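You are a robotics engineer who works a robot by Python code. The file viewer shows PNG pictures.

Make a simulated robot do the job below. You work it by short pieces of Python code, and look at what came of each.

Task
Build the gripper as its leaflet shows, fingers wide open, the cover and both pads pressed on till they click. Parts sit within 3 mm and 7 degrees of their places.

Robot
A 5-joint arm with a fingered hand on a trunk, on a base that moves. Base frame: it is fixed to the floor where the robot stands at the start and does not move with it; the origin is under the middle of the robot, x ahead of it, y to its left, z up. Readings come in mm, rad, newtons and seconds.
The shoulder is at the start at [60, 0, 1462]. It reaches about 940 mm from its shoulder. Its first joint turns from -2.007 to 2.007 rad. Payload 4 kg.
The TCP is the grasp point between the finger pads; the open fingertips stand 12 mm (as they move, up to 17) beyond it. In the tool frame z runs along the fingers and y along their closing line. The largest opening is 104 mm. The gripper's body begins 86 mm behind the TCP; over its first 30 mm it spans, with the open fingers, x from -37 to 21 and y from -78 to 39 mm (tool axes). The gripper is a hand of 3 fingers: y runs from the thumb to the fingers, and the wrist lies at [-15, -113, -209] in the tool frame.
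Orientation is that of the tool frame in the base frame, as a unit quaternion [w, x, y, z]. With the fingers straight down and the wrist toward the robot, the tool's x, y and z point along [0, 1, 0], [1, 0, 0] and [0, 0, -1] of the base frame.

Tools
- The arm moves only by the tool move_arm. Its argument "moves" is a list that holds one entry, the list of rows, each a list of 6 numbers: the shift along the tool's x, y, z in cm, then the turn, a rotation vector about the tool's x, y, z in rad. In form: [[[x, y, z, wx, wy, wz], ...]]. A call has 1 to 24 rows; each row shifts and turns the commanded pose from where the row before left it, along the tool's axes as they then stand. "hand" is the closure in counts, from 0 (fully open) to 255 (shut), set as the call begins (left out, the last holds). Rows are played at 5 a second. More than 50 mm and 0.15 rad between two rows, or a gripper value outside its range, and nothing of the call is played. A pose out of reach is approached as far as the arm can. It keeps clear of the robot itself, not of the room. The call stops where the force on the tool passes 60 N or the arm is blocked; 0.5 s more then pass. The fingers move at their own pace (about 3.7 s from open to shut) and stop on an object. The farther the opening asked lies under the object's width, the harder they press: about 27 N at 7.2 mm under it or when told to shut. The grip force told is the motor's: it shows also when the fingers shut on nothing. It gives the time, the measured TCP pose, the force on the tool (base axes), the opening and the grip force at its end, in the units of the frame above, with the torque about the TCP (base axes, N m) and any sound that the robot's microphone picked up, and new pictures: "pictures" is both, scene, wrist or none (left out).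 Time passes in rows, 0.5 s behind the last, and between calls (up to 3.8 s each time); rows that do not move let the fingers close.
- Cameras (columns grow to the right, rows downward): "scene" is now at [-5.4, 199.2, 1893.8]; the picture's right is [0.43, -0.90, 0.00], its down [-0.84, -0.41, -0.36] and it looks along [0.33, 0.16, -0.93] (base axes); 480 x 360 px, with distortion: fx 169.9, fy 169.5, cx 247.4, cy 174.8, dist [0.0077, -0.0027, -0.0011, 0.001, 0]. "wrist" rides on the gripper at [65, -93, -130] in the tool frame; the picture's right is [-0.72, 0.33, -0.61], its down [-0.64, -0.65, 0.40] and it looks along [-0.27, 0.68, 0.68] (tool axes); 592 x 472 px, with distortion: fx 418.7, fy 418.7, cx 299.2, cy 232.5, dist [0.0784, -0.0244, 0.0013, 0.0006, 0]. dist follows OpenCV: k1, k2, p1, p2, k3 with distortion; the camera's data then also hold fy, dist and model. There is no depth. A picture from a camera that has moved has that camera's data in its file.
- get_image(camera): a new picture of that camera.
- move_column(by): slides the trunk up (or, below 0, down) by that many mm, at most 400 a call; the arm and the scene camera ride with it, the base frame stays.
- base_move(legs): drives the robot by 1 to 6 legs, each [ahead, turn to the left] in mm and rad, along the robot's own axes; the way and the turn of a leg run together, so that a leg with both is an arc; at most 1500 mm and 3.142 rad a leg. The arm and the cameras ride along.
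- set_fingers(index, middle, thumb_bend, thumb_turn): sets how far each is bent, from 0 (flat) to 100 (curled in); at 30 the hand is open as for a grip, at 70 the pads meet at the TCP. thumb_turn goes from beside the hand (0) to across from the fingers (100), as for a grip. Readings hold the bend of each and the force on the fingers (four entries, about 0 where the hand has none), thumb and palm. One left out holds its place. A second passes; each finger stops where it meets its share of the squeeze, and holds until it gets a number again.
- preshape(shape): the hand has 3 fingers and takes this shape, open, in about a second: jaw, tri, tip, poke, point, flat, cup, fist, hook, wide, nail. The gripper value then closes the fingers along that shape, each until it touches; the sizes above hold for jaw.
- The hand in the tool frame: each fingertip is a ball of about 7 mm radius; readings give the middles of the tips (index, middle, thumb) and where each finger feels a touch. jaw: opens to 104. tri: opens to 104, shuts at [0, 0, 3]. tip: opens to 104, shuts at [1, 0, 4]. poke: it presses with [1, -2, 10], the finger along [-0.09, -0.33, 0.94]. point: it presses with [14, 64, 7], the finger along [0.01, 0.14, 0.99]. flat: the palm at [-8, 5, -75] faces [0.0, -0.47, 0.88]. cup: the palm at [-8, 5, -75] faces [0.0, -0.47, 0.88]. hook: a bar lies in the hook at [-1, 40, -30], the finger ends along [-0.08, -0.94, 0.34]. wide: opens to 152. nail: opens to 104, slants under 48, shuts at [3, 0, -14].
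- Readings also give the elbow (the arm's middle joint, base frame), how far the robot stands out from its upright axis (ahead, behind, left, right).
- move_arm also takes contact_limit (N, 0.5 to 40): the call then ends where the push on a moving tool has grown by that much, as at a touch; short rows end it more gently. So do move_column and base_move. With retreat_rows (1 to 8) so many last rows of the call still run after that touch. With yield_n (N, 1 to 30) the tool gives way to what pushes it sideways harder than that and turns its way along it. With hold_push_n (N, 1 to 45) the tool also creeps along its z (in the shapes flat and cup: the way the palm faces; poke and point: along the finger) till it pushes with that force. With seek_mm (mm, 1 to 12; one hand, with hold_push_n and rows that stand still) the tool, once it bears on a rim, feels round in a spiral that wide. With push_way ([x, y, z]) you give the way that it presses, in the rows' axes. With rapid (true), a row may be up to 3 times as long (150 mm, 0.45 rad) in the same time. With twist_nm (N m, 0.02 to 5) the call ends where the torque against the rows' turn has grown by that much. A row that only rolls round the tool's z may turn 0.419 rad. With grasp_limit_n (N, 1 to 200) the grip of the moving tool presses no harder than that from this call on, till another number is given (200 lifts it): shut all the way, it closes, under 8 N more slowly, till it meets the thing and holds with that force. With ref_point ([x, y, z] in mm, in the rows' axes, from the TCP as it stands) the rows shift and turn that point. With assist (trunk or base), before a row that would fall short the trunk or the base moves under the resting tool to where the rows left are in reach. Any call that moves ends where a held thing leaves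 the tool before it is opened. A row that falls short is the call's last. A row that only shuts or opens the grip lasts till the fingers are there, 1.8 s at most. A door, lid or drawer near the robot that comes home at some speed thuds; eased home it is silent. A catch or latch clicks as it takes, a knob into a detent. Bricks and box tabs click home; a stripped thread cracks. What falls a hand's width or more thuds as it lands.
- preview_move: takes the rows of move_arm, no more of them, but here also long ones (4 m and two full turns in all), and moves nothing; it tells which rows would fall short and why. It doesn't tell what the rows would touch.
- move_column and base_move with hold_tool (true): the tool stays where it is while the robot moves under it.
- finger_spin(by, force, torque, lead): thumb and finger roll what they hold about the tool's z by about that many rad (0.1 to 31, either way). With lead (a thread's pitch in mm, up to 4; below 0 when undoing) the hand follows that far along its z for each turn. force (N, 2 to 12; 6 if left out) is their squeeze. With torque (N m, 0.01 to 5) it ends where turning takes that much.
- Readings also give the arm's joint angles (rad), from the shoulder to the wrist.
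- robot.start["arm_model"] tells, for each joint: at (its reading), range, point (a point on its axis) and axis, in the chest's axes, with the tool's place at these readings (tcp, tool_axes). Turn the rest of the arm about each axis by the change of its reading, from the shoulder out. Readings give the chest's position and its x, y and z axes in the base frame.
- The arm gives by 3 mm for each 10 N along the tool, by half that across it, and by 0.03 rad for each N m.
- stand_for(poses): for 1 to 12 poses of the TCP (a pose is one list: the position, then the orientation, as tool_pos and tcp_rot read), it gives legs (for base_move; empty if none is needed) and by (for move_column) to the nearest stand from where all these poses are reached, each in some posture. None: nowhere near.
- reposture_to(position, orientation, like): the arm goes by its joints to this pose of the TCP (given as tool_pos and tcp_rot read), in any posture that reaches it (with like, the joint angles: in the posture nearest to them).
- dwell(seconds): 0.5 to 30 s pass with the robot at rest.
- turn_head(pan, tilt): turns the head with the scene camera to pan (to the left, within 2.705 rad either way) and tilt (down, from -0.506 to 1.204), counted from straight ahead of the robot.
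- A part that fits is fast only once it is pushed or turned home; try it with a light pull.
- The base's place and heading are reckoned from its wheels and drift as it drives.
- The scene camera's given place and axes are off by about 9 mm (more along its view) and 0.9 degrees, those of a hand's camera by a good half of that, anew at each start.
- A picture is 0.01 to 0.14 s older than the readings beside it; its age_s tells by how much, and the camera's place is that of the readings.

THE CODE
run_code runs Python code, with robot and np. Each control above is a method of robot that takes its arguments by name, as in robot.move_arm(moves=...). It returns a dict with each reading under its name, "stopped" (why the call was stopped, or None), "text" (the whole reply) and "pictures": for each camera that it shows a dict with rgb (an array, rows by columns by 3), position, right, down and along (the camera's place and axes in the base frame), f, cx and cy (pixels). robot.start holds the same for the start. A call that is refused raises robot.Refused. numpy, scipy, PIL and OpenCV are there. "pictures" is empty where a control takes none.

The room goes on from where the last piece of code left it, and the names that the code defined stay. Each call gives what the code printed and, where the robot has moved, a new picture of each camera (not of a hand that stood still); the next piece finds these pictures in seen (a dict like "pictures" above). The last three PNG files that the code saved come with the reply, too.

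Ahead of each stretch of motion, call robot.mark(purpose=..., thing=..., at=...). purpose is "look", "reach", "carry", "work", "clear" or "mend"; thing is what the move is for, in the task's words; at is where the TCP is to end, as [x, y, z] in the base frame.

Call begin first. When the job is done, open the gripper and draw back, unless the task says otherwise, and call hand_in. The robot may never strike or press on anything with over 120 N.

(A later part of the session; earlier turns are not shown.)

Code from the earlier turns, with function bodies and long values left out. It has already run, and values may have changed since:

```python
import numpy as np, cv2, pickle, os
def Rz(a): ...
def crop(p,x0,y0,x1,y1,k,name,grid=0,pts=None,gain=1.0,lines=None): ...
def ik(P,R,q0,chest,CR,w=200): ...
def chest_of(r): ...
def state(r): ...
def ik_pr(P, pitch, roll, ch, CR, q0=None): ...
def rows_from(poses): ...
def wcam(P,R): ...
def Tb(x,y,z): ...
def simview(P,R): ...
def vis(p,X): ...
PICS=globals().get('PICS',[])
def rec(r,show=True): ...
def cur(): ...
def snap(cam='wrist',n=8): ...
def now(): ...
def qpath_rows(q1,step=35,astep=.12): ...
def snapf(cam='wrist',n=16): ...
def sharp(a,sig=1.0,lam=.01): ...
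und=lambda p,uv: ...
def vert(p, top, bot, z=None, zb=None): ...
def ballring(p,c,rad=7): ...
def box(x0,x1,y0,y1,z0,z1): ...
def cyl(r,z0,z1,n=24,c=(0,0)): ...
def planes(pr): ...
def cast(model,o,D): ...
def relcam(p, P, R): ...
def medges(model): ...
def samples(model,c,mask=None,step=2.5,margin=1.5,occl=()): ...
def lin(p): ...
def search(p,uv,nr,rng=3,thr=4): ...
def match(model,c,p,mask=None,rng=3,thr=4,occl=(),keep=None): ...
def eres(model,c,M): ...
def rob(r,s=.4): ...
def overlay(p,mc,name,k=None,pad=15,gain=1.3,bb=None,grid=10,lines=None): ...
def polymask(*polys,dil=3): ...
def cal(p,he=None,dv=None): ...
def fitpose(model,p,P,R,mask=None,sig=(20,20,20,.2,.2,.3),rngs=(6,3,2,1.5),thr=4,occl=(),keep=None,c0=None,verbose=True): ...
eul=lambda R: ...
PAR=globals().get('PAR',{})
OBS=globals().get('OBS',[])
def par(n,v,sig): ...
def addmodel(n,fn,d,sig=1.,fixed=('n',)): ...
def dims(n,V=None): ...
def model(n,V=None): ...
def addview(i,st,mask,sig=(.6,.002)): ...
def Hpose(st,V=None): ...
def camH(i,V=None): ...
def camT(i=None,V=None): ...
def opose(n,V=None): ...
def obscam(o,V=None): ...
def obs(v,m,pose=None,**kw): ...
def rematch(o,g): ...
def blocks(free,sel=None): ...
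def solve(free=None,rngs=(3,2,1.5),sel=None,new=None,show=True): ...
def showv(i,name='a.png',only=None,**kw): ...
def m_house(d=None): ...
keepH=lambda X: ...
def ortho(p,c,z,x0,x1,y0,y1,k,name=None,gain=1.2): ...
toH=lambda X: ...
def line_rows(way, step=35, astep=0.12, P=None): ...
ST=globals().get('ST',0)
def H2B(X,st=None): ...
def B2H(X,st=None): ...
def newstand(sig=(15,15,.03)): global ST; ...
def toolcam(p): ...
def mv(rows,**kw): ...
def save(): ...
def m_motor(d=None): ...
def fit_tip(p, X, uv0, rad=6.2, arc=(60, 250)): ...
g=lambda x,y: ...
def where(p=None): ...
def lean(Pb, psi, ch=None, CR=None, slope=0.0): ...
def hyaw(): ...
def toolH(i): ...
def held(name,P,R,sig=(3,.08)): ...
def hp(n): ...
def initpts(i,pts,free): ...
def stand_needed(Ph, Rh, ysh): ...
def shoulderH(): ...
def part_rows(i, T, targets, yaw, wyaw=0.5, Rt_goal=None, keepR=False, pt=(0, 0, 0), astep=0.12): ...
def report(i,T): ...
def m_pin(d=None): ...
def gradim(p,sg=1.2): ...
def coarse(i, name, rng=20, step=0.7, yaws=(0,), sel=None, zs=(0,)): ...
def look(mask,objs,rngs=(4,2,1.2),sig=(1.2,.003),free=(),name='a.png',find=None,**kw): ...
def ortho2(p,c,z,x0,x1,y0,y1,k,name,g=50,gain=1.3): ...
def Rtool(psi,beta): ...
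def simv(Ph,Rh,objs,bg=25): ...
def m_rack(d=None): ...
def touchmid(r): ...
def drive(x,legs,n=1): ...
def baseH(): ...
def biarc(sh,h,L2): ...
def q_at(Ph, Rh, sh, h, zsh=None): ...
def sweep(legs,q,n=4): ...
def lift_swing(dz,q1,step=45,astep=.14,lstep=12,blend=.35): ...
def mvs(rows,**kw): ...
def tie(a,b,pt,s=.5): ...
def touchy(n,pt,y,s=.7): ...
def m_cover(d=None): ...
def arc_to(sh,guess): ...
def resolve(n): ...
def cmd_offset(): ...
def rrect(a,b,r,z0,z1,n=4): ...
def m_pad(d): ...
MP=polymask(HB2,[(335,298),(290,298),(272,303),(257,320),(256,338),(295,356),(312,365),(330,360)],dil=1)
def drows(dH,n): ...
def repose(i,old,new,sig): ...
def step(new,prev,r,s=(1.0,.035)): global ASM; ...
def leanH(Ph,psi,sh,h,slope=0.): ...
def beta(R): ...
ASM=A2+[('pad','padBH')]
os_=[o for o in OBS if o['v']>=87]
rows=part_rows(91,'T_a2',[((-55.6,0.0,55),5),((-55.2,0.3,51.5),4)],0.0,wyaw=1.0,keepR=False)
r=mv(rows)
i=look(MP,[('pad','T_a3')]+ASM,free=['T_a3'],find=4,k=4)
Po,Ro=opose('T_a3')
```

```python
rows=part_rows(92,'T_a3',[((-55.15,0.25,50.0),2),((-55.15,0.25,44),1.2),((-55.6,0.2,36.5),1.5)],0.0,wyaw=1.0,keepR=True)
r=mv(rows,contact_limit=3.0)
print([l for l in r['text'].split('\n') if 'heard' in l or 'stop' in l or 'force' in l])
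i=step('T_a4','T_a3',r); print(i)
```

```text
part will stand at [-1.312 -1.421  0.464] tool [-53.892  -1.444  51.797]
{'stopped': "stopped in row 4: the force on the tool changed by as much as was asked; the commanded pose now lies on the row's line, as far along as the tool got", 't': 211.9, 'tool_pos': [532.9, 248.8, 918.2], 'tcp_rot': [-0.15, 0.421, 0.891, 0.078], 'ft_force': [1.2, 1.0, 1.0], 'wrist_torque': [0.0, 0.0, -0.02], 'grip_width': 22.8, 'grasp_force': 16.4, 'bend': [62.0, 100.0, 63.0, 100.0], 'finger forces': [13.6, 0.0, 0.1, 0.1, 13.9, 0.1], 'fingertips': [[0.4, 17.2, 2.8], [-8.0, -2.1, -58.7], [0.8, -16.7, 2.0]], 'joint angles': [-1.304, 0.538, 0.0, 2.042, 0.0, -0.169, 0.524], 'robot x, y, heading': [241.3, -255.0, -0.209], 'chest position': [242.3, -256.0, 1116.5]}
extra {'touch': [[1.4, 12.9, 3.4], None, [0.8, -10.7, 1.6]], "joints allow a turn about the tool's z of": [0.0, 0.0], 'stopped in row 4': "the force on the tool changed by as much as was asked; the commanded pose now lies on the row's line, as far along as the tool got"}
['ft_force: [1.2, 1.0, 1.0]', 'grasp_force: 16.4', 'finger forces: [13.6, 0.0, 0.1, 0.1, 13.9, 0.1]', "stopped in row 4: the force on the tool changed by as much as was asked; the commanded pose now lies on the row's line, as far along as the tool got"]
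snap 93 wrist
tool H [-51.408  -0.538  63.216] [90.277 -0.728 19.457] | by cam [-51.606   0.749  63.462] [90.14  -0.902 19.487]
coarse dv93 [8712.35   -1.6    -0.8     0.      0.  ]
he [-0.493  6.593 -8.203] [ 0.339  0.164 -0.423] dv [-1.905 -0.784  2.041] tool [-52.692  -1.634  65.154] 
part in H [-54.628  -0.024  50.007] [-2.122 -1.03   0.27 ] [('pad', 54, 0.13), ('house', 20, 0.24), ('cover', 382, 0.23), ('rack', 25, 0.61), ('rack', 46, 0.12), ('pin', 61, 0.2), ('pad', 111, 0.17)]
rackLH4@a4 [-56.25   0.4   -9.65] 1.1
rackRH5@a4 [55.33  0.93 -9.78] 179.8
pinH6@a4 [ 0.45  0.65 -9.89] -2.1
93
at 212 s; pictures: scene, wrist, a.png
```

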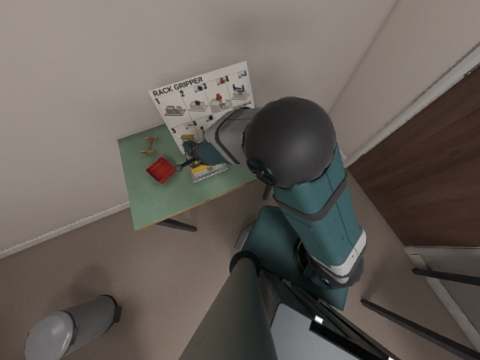

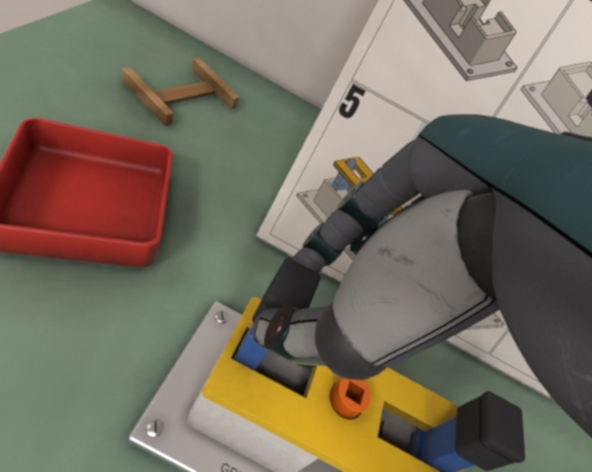

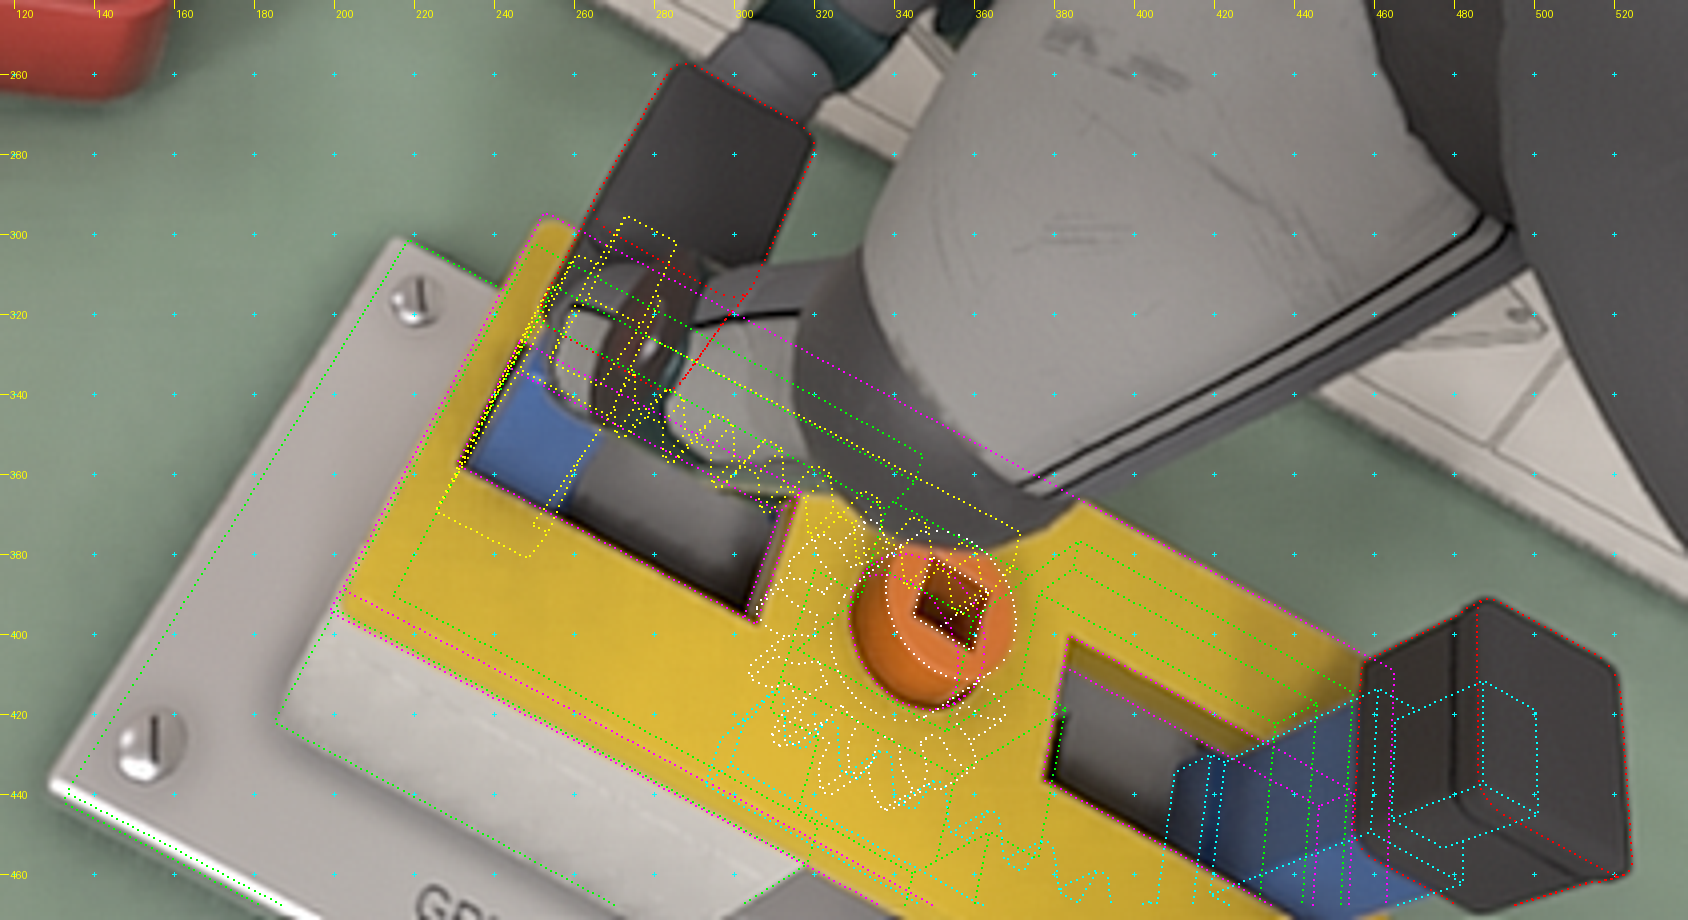

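```python
PAR['rackLH4@a4'][:]=PAR['rackLH4@a2']
os_=[o for o in OBS if o['v'] in (91,92,93)]
solve(free=['dv91','dv92','dv93','T_a2','T_a3','T_a4','rackLH4@a2','rackLH4@a4'],rngs=(1.5,1.2),new=os_,sel=os_,show=False)
report(92,'T_a3');report(93,'T_a4'); print(PAR['rackLH4@a2'],PAR['rackLH4@a4'],PAR['rackLH4@c1'],PAR['d_rack'])
showv(93,name='a.png',k=9,bb=(220,250,330,385),only=('pad','rack'))
crop(PICS[93],220,250,330,385,9,'b.png',grid=10,gain=1.6)
crop(PICS[92],220,250,330,385,9,'c.png',grid=10,gain=1.6)
Pt,Rt=toolH(93); print('cam',Pt+Rt@(np.array([65,-93,-130])))
```

```text
he [-0.493  6.593 -8.203] [ 0.339  0.164 -0.423] dv [-1.821 -0.554  1.965] tool [-52.705  -1.496  65.477] 
part in H [-54.411   0.141  50.217] [-1.423 -1.407  0.52 ] [('pad', 53, 0.09), ('house', 13, 0.27), ('cover', 399, 0.21), ('rack', 40, 0.29), ('rack', 48, 0.1), ('pin', 64, 0.19), ('pad', 116, 0.15)]
he [-0.493  6.593 -8.203] [ 0.339  0.164 -0.423] dv [-1.88  -0.67   2.114] tool [-52.714  -1.597  65.193] 
part in H [-54.67   -0.002  50.055] [-2.073 -0.981  0.241] [('pad', 54, 0.12), ('house', 14, 0.17), ('cover', 393, 0.22), ('rack', 40, 0.26), ('rack', 46, 0.14), ('pin', 62, 0.18), ('pad', 111, 0.18)]
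[-55.263   0.324  -9.696   0.02 ] [-55.436   0.326  -9.695   0.022] [-55.6     0.059  -9.856   0.015] [ 5.886  8.668 42.993  3.345  5.944 58.906  9.303 23.917 17.936 13.042 70.77   8.061 12.911  7.823  2.587  0.665]
cam [-69.961 -96.445 208.303]
at 212 s; pictures: a.png, b.png, c.png
```

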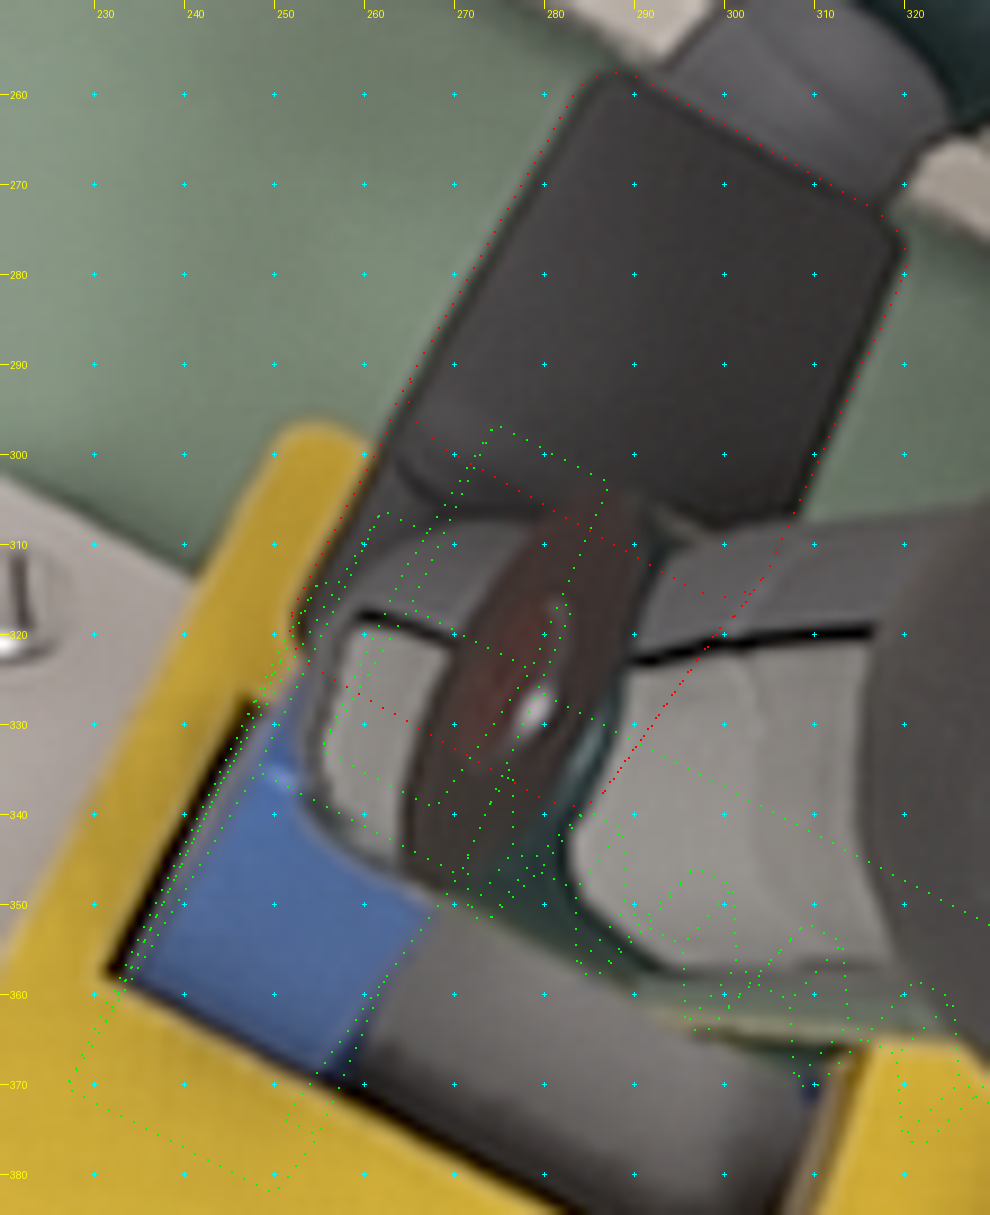

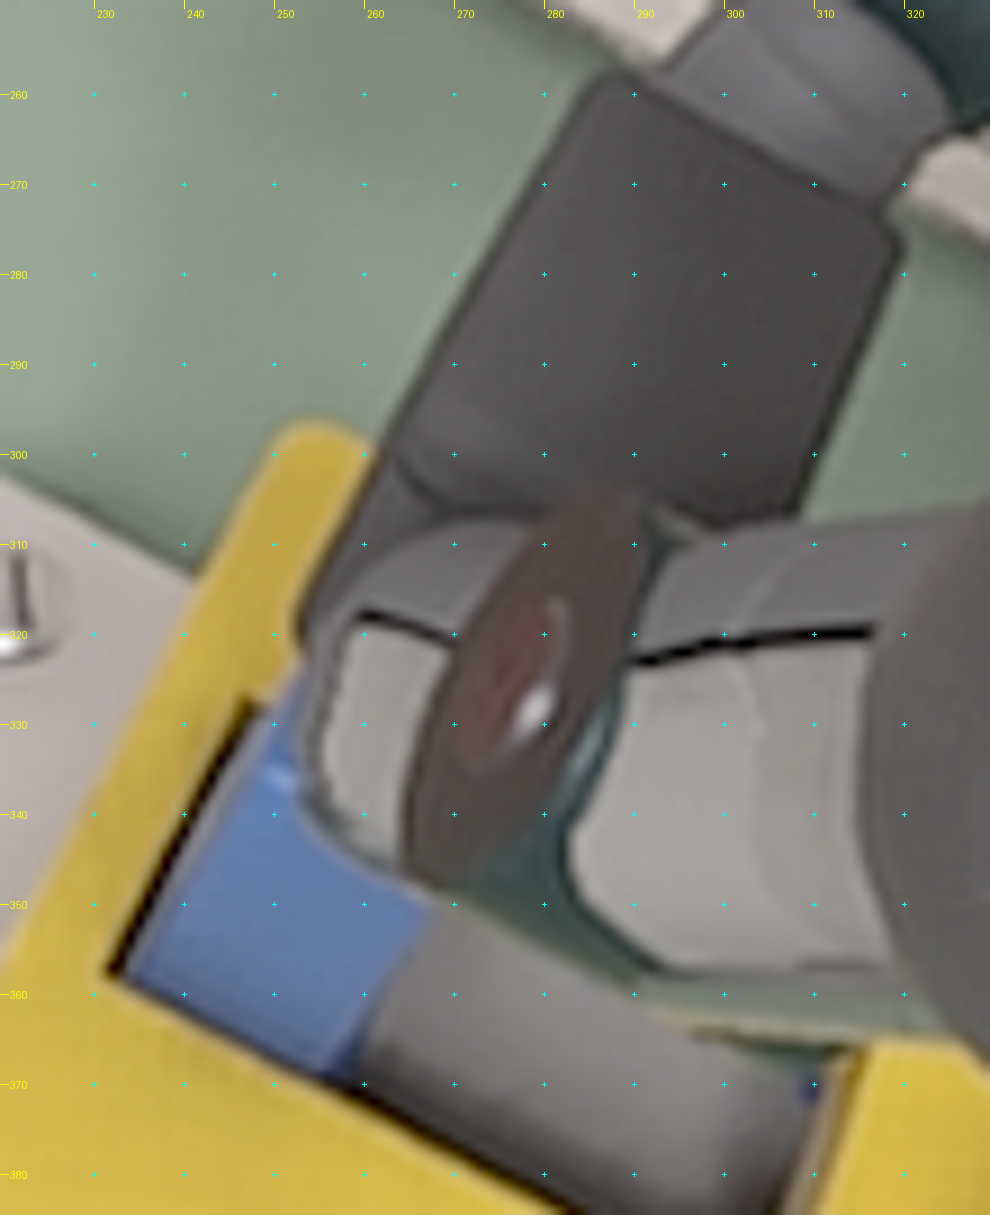

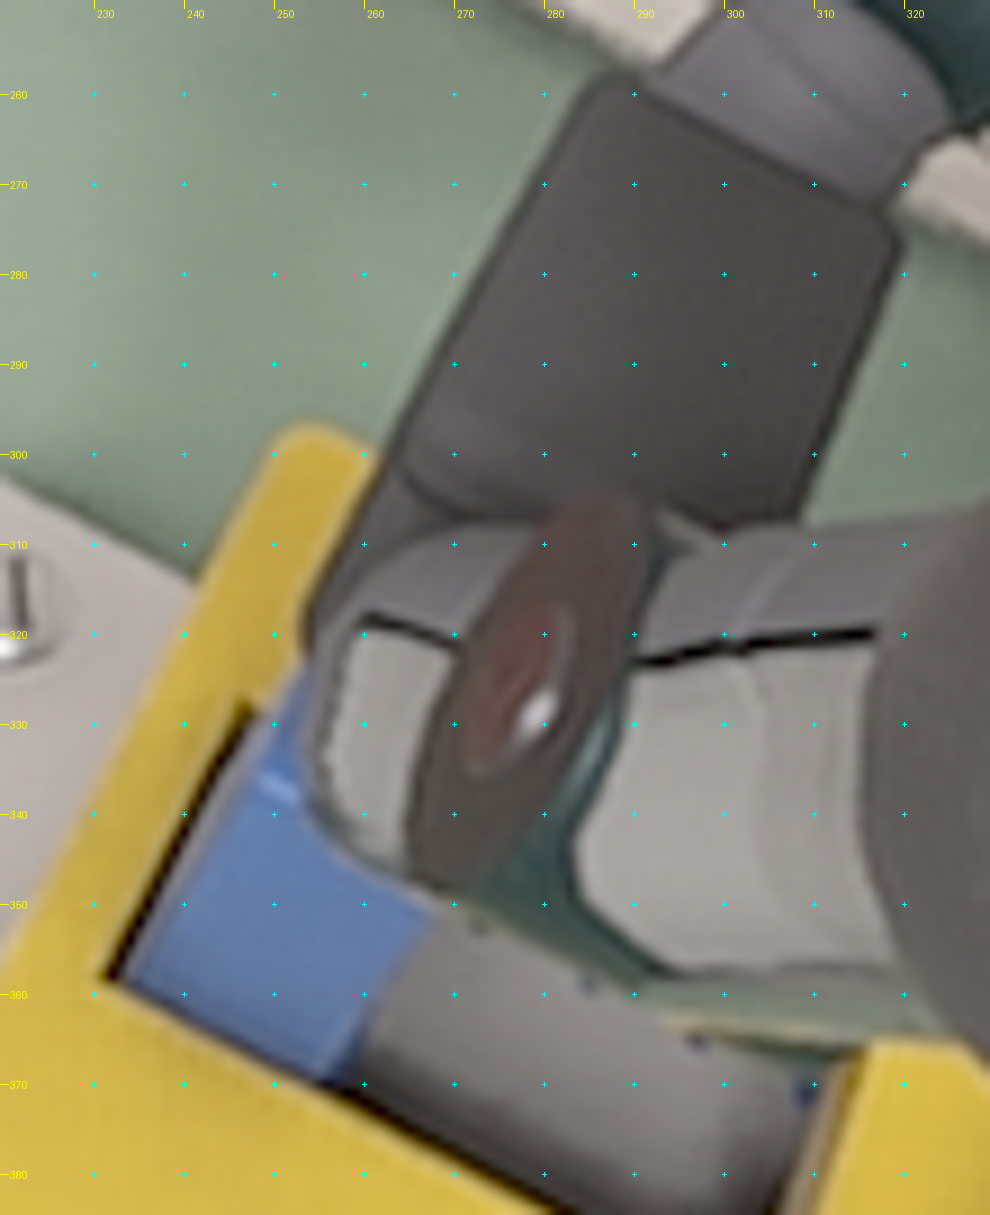

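```python
ex=H2B(np.array([1.,0,0]))-H2B(np.array([0.,0,0])); ey=H2B(np.array([0,1.,0]))-H2B(np.array([0.,0,0]))
P,R,q,ch,CR=now()
rows=drows((-0.5,0,0.5),1)+drows((-0.9,-0.1,-0.6),3)+drows((0,0,-4.8),4)+drows((0,0,-8),5)
r=mv(rows,contact_limit=3.0)
print([l for l in r['text'].split('\n') if 'heard' in l or 'stop' in l or 'force' in l])
def step(new,prev,r,s=(1.0,.035),sx=.8):
    global ASM
    held(new,*opose(prev),sig=s); tie(prev,new,(0,0,11),.8); touchy(new,(0,0,11),touchmid(r)[1])
    nm=[]
    A2=ASM[:2]
    for (m,p),sg in zip(ASM[2:5],([sx,.3,.1,.005],[sx,.3,.1,.005],[.2,.2,.1,.1])):
        n=p.split('@')[0]+'@'+new[2:]; par(n,PAR[p].copy(),sg); nm.append(n); A2.append((m,n))
    ASM=A2+ASM[5:]
    i=look(MP,[('pad',new)]+ASM,free=[new]+nm,rngs=(2.5,1.8,1.2),find=4,k=6,bb=(190,245,400,430)); report(i,new)
    for n in nm: print(n,np.round(PAR[n][:3],2),np.degrees(PAR[n][3]).round(1))
    return i
i=step('T_a5','T_a4',r); print(i)
```

```text
{'stopped': "stopped in row 13: the force on the tool changed by as much as was asked; the commanded pose now lies on the row's line, as far along as the tool got", 't': 215.8, 'tool_pos': [532.6, 250.1, 904.8], 'tcp_rot': [-0.152, 0.421, 0.891, 0.079], 'ft_force': [-0.9, 0.6, 0.6], 'wrist_torque': [-0.04, 0.01, -0.01], 'grip_width': 22.8, 'grasp_force': 16.2, 'bend': [62.0, 100.0, 63.0, 100.0], 'finger forces': [13.4, 0.0, 0.0, 0.0, 14.1, 0.0], 'fingertips': [[-1.0, 17.0, 3.6], [-8.8, -1.8, -59.0], [0.1, -15.4, 1.5]], 'joint angles': [-1.306, 0.571, 0.0, 2.037, 0.0, -0.197, 0.525], 'robot x, y, heading': [241.1, -255.0, -0.209], 'chest position': [242.0, -256.0, 1116.5]}
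extra {'touch': [[0.1, 12.8, 2.9], None, [0.0, -10.7, 2.0]], "joints allow a turn about the tool's z of": [0.0, 0.0], 'stopped in row 13': "the force on the tool changed by as much as was asked; the commanded pose now lies on the row's line, as far along as the tool got"}
['ft_force: [-0.9, 0.6, 0.6]', 'grasp_force: 16.2', 'finger forces: [13.4, 0.0, 0.0, 0.0, 14.1, 0.0]', "stopped in row 13: the force on the tool changed by as much as was asked; the commanded pose now lies on the row's line, as far along as the tool got"]
snap 94 wrist
tool H [-52.607   0.048  49.816] [90.274 -0.733 19.71 ] | by cam [-55.048   0.369  49.218] [90.29  -0.732 19.683]
coarse dv94 [9622.13    0.8    -1.6     0.      0.  ]
he [-0.493  6.593 -8.203] [ 0.339  0.164 -0.423] dv [-0.97  -1.518  2.726] tool [-54.433  -1.499  51.835] 
part in H [-55.592  -0.19   36.495] [-1.389 -0.953  0.359] [('pad', 54, 0.16), ('house', 14, 0.12), ('cover', 398, 0.23), ('rack', 17, 0.33), ('rack', 61, 0.19), ('pin', 51, 0.2), ('pad', 109, 0.1)]
rackLH4@a5 [-56.93   0.34  -9.69] 1.3
rackRH5@a5 [55.36  1.05 -9.78] 179.8
pinH6@a5 [ 0.53  0.65 -9.89] -2.4
94
at 216 s; pictures: scene, wrist, a.png
```

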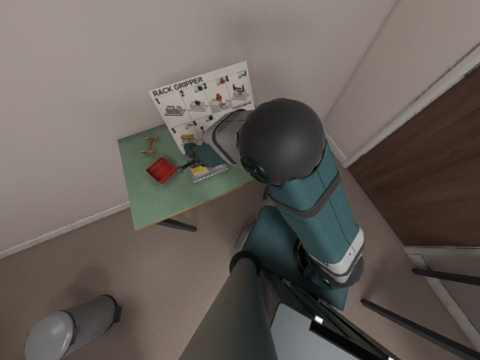

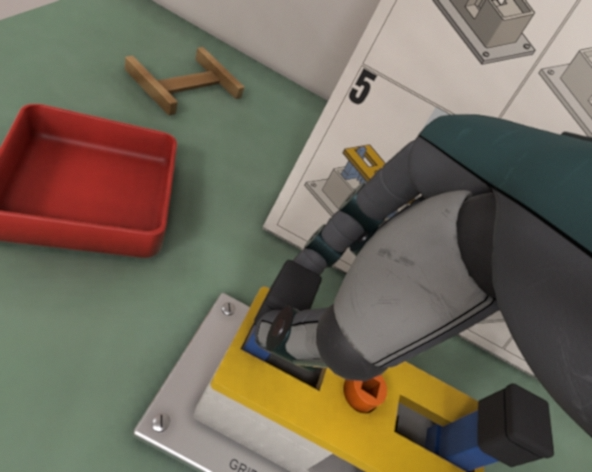

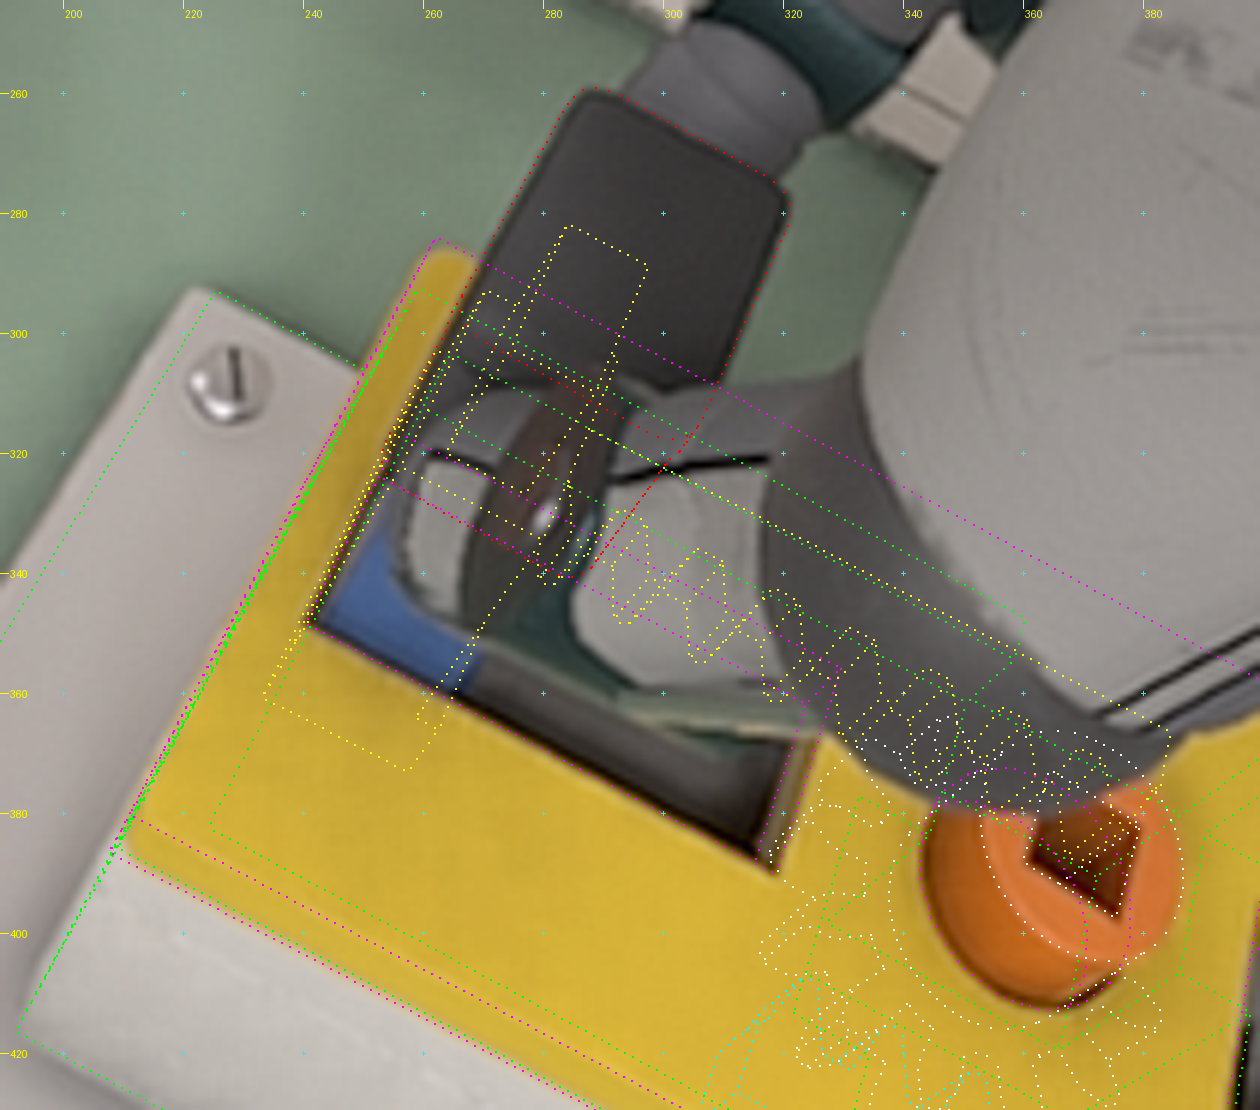

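```python
PAR['rackLH4@a5'][0]=-55.5
P,R,q,ch,CR=now()
robot.mark(purpose='work',thing='pad',at=[float(x) for x in P+np.array([0,0,-2.5])])
rows=drows((0,0,-9.0),11)+[[0]*6]*2
r=mv(rows,contact_limit=18,grasp_limit_n=24,hand=255)
print([l for l in r['text'].split('\n') if 'heard' in l or 'stop' in l or 'force' in l])
i=step('T_a6','T_a5',r,sx=.15); print(i)
```

```text
{'stopped': None, 't': 218.6, 'tool_pos': [534.1, 249.7, 900.7], 'tcp_rot': [-0.151, 0.423, 0.89, 0.08], 'ft_force': [1.8, -6.4, 12.3], 'wrist_torque': [0.03, 0.09, -0.09], 'grip_width': 23.5, 'grasp_force': 23.9, 'bend': [64.0, 100.0, 62.0, 100.0], 'finger forces': [22.7, 0.0, 0.1, 0.1, 25.9, 0.0], 'fingertips': [[6.0, 16.2, 3.3], [-8.8, -1.8, -59.0], [3.8, -15.6, 2.1]], 'joint angles': [-1.304, 0.583, 0.0, 2.035, 0.0, -0.209, 0.527], 'robot x, y, heading': [241.2, -255.0, -0.209], 'chest position': [241.0, -257.7, 1116.8]}
extra {'mean force': [0.37, -6.2, 12.65], 'touch': [[6.3, 12.3, 2.9], None, [4.3, -12.7, 1.9]], "joints allow a turn about the tool's z of": [0.0, 0.0], 'heard': 'snap'}
['ft_force: [1.8, -6.4, 12.3]', 'mean force: [0.37, -6.2, 12.65]', 'grasp_force: 23.9', 'finger forces: [22.7, 0.0, 0.1, 0.1, 25.9, 0.0]', 'heard: snap']
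snap 95 wrist
tool H [-51.352   0.961  45.716] [89.996 -0.839 19.659] | by cam [-51.656   0.412  45.167] [90.134 -0.888 19.721]
coarse dv95 [7598.44   -0.     -0.8     0.      0.  ]
he [-0.493  6.593 -8.203] [ 0.339  0.164 -0.423] dv [-1.302 -0.834  2.727] tool [-52.125  -1.269  47.759] 
part in H [-53.571   0.003  33.309] [-1.91  -0.542  0.442] [('pad', 19, 0.61), ('house', 17, 0.24), ('cover', 371, 0.24), ('rack', 12, 0.7), ('rack', 62, 0.23), ('pin', 44, 0.17), ('pad', 104, 0.16)]
rackLH4@a6 [-55.55   0.35  -9.7 ] 1.2
rackRH5@a6 [55.37  1.08 -9.77] 179.7
pinH6@a6 [ 0.57  0.62 -9.89] -3.7
95
at 219 s; pictures: scene, wrist, a.png
```

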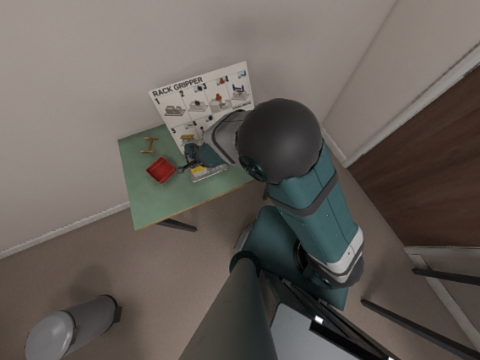

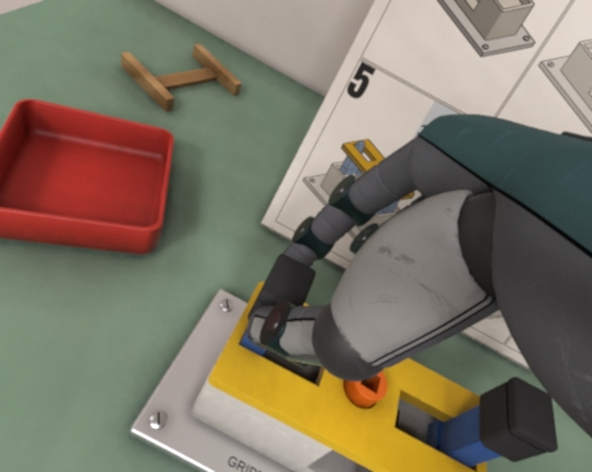

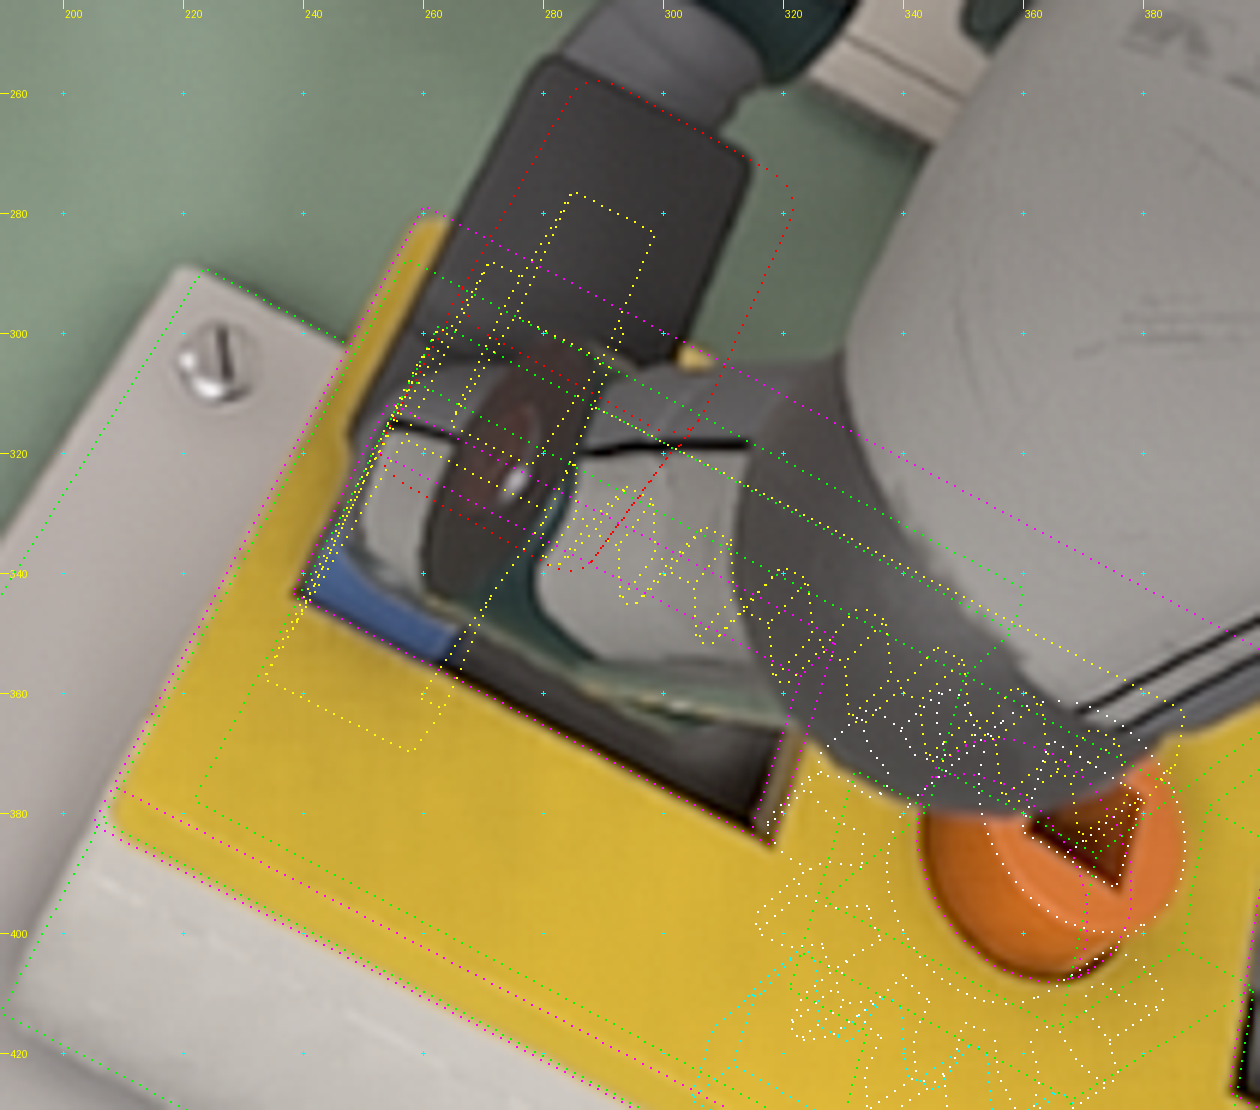

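```python
P,R,q,ch,CR=now()
rows=drows((0.3,0,7.5),5)+[[0]*6]*3
r=mv(rows)
print([l for l in r['text'].split('\n') if 'heard' in l or 'stop' in l or 'force' in l])
f=np.array(r['mean force']); print('force H',f@ex,f@ey,f[2])
i=step('T_a7','T_a5',r,sx=.3); print(i)
```

```text
{'stopped': None, 't': 220.3, 'tool_pos': [532.7, 251.7, 903.7], 'tcp_rot': [-0.151, 0.421, 0.891, 0.078], 'ft_force': [-0.7, -1.2, 0.9], 'wrist_torque': [0.03, -0.03, 0.1], 'grip_width': 20.7, 'grasp_force': 24.3, 'bend': [63.0, 100.0, 62.0, 100.0], 'finger forces': [19.9, 0.0, 0.0, 0.0, 21.2, 0.0], 'fingertips': [[-0.4, 15.6, 3.1], [-8.8, -1.8, -59.0], [2.8, -17.0, 1.7]], 'joint angles': [-1.306, 0.576, 0.0, 2.035, 0.0, -0.199, 0.524], 'robot x, y, heading': [241.1, -255.0, -0.209], 'chest position': [241.8, -256.5, 1116.6]}
extra {'mean force': [-0.37, -0.7, 1.29], 'touch': [[1.0, 13.4, 2.8], None, [2.5, -10.6, 2.3]], "joints allow a turn about the tool's z of": [0.0, 0.0], 'heard': 'pop'}
['ft_force: [-0.7, -1.2, 0.9]', 'mean force: [-0.37, -0.7, 1.29]', 'grasp_force: 24.3', 'finger forces: [19.9, 0.0, 0.0, 0.0, 21.2, 0.0]', 'heard: pop']
force H 0.3109399240539949 -0.7281595729160358 1.29
snap 96 wrist
tool H [-53.787   1.133  48.716] [90.284 -0.679 19.559] | by cam [-55.738   0.586  48.506] [90.426 -0.888 19.593]
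coarse dv96 [9464.99    0.8    -2.4     0.      0.  ]
he [-0.493  6.593 -8.203] [ 0.339  0.164 -0.423] dv [ 0.165 -1.648  2.125] tool [-54.159  -0.847  50.269] 
part in H [-55.508   0.602  34.744] [-1.507 -3.128  0.814] [('pad', 50, 0.35), ('house', 12, 0.28), ('cover', 402, 0.22), ('rack', 15, 1.27), ('rack', 58, 0.09), ('pin', 49, 0.26), ('pad', 118, 0.25)]
rackLH4@a7 [-55.8    0.37  -9.7 ] 1.2
rackRH5@a7 [55.36  1.   -9.78] 179.7
pinH6@a7 [ 0.62  0.57 -9.89] -4.2
96
at 220 s; pictures: scene, wrist, a.png
```

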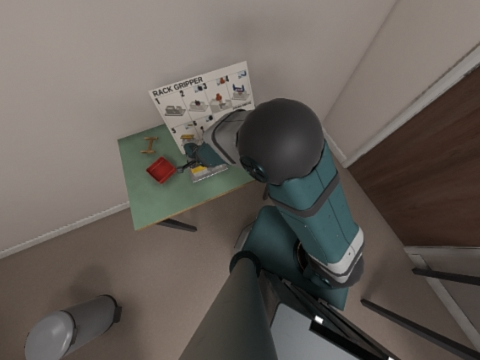

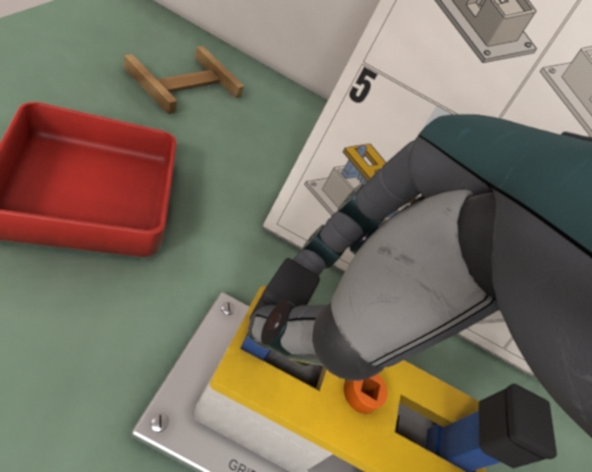

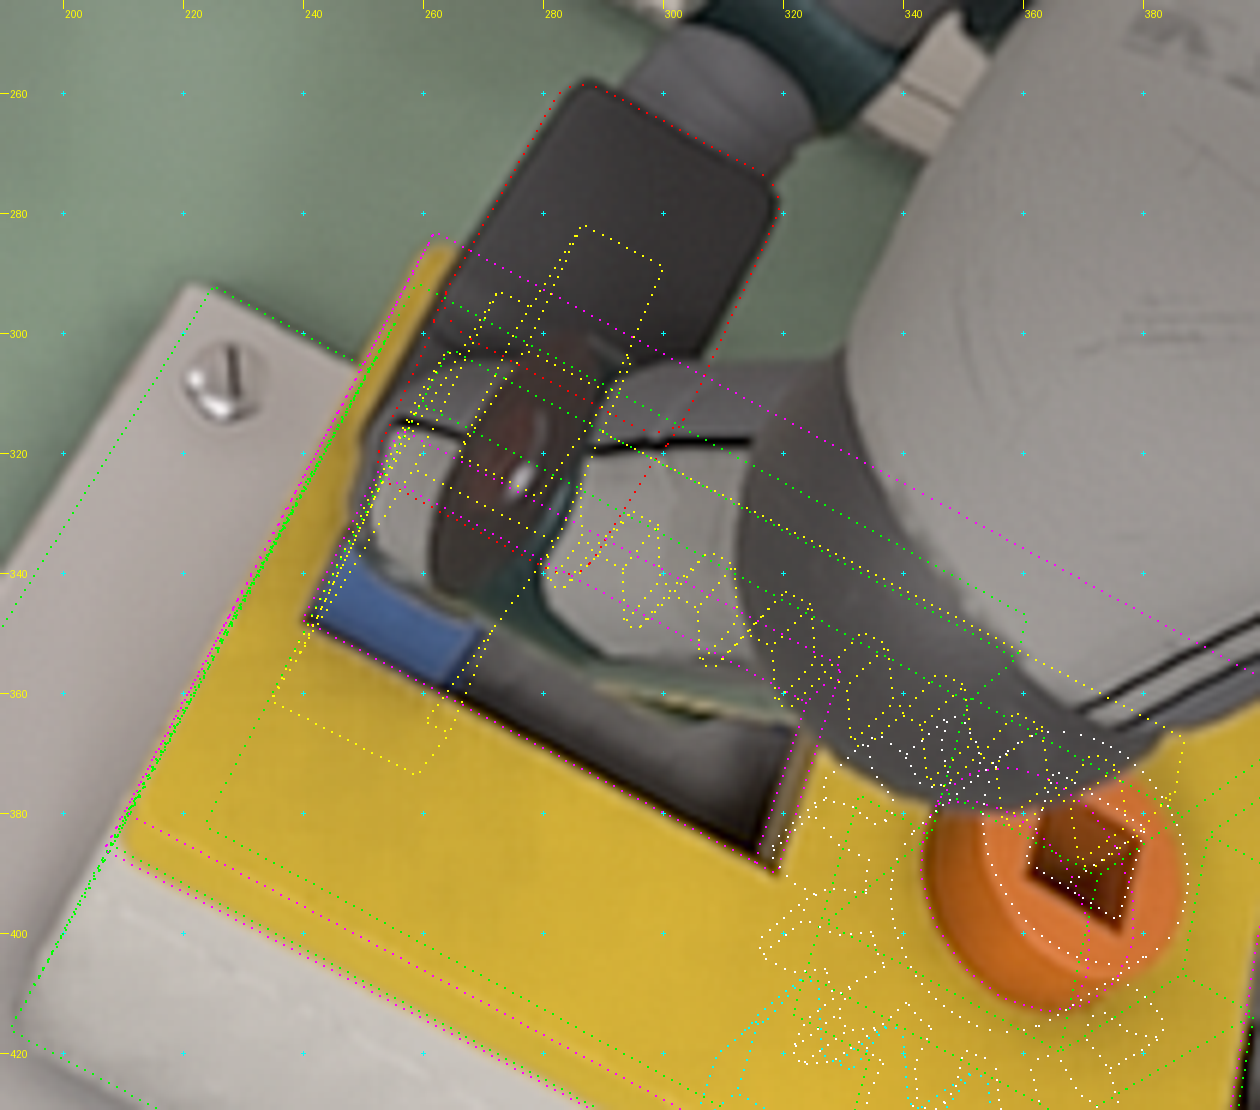

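```python
def refit(i,name,dy,yaw0):
    Pt,Rt=toolH(i); Pp=np.array([-56.5,dy,34.5]); Rp=Rz(np.radians(yaw0))
    held(name,Rt.T@(Pp-Pt),Rt.T@Rp,sig=(1.5,.06))
    o=[o for o in OBS if o['v']==i and o['m']=='pad' and o['pose'].startswith('T_')][0]; o['pose']=name
    solve(free=[name],rngs=(4,3,2,1.2),new=[o],sel=[o],show=False); report(i,name)
refit(95,'T_a6b',.5,0); refit(96,'T_a7b',.5,-6)
showv(95,name='a.png',k=7,bb=(220,240,340,375),only=('pad',)); showv(96,name='b.png',k=7,bb=(220,240,340,375),only=('pad',))
showv(96,name='c.png',k=4,bb=(180,270,560,472),only=('pad','cover','house'))
for v in (92,93,94,95,96):
    print(v,[(o['m'],len(o['M']['I']),float(np.mean(np.abs(eres(model(o['m']),obscam(o),o['M']))).round(2))) for o in OBS if o['v']==v and len(o['M']['I'])])
```

```text
he [-0.493  6.593 -8.203] [ 0.339  0.164 -0.423] dv [-1.302 -0.834  2.727] tool [-52.125  -1.269  47.759] 
part in H [-56.825   0.355  33.547] [ 0.647 -0.317  0.994] [('pad', 80, 0.1), ('house', 17, 0.24), ('cover', 371, 0.24), ('rack', 12, 0.7), ('rack', 62, 0.23), ('pin', 44, 0.17), ('pad', 104, 0.16)]
he [-0.493  6.593 -8.203] [ 0.339  0.164 -0.423] dv [ 0.165 -1.648  2.125] tool [-54.159  -0.847  50.269] 
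part in H [-56.894   0.903  34.207] [-4.794  0.03  -0.73 ] [('pad', 58, 0.1), ('house', 12, 0.28), ('cover', 402, 0.22), ('rack', 15, 1.27), ('rack', 58, 0.09), ('pin', 49, 0.26), ('pad', 118, 0.25)]
92 [('pad', 53, 0.15), ('house', 13, 0.29), ('cover', 399, 0.26), ('rack', 40, 0.39), ('rack', 48, 0.2), ('pin', 64, 0.25), ('pad', 116, 0.21)]
93 [('pad', 54, 0.15), ('house', 14, 0.25), ('cover', 393, 0.25), ('rack', 40, 0.33), ('rack', 46, 0.21), ('pin', 62, 0.22), ('pad', 111, 0.21)]
94 [('pad', 54, 0.18), ('house', 14, 0.17), ('cover', 398, 0.26), ('rack', 17, 2.78), ('rack', 61, 0.22), ('pin', 51, 0.22), ('pad', 109, 0.22)]
95 [('pad', 80, 0.13), ('house', 17, 0.35), ('cover', 371, 0.27), ('rack', 12, 0.82), ('rack', 62, 0.23), ('pin', 44, 0.26), ('pad', 104, 0.24)]
96 [('pad', 58, 0.15), ('house', 12, 0.41), ('cover', 402, 0.26), ('rack', 15, 1.33), ('rack', 58, 0.16), ('pin', 49, 0.37), ('pad', 118, 0.32)]
at 220 s; pictures: a.png, b.png, c.png
```

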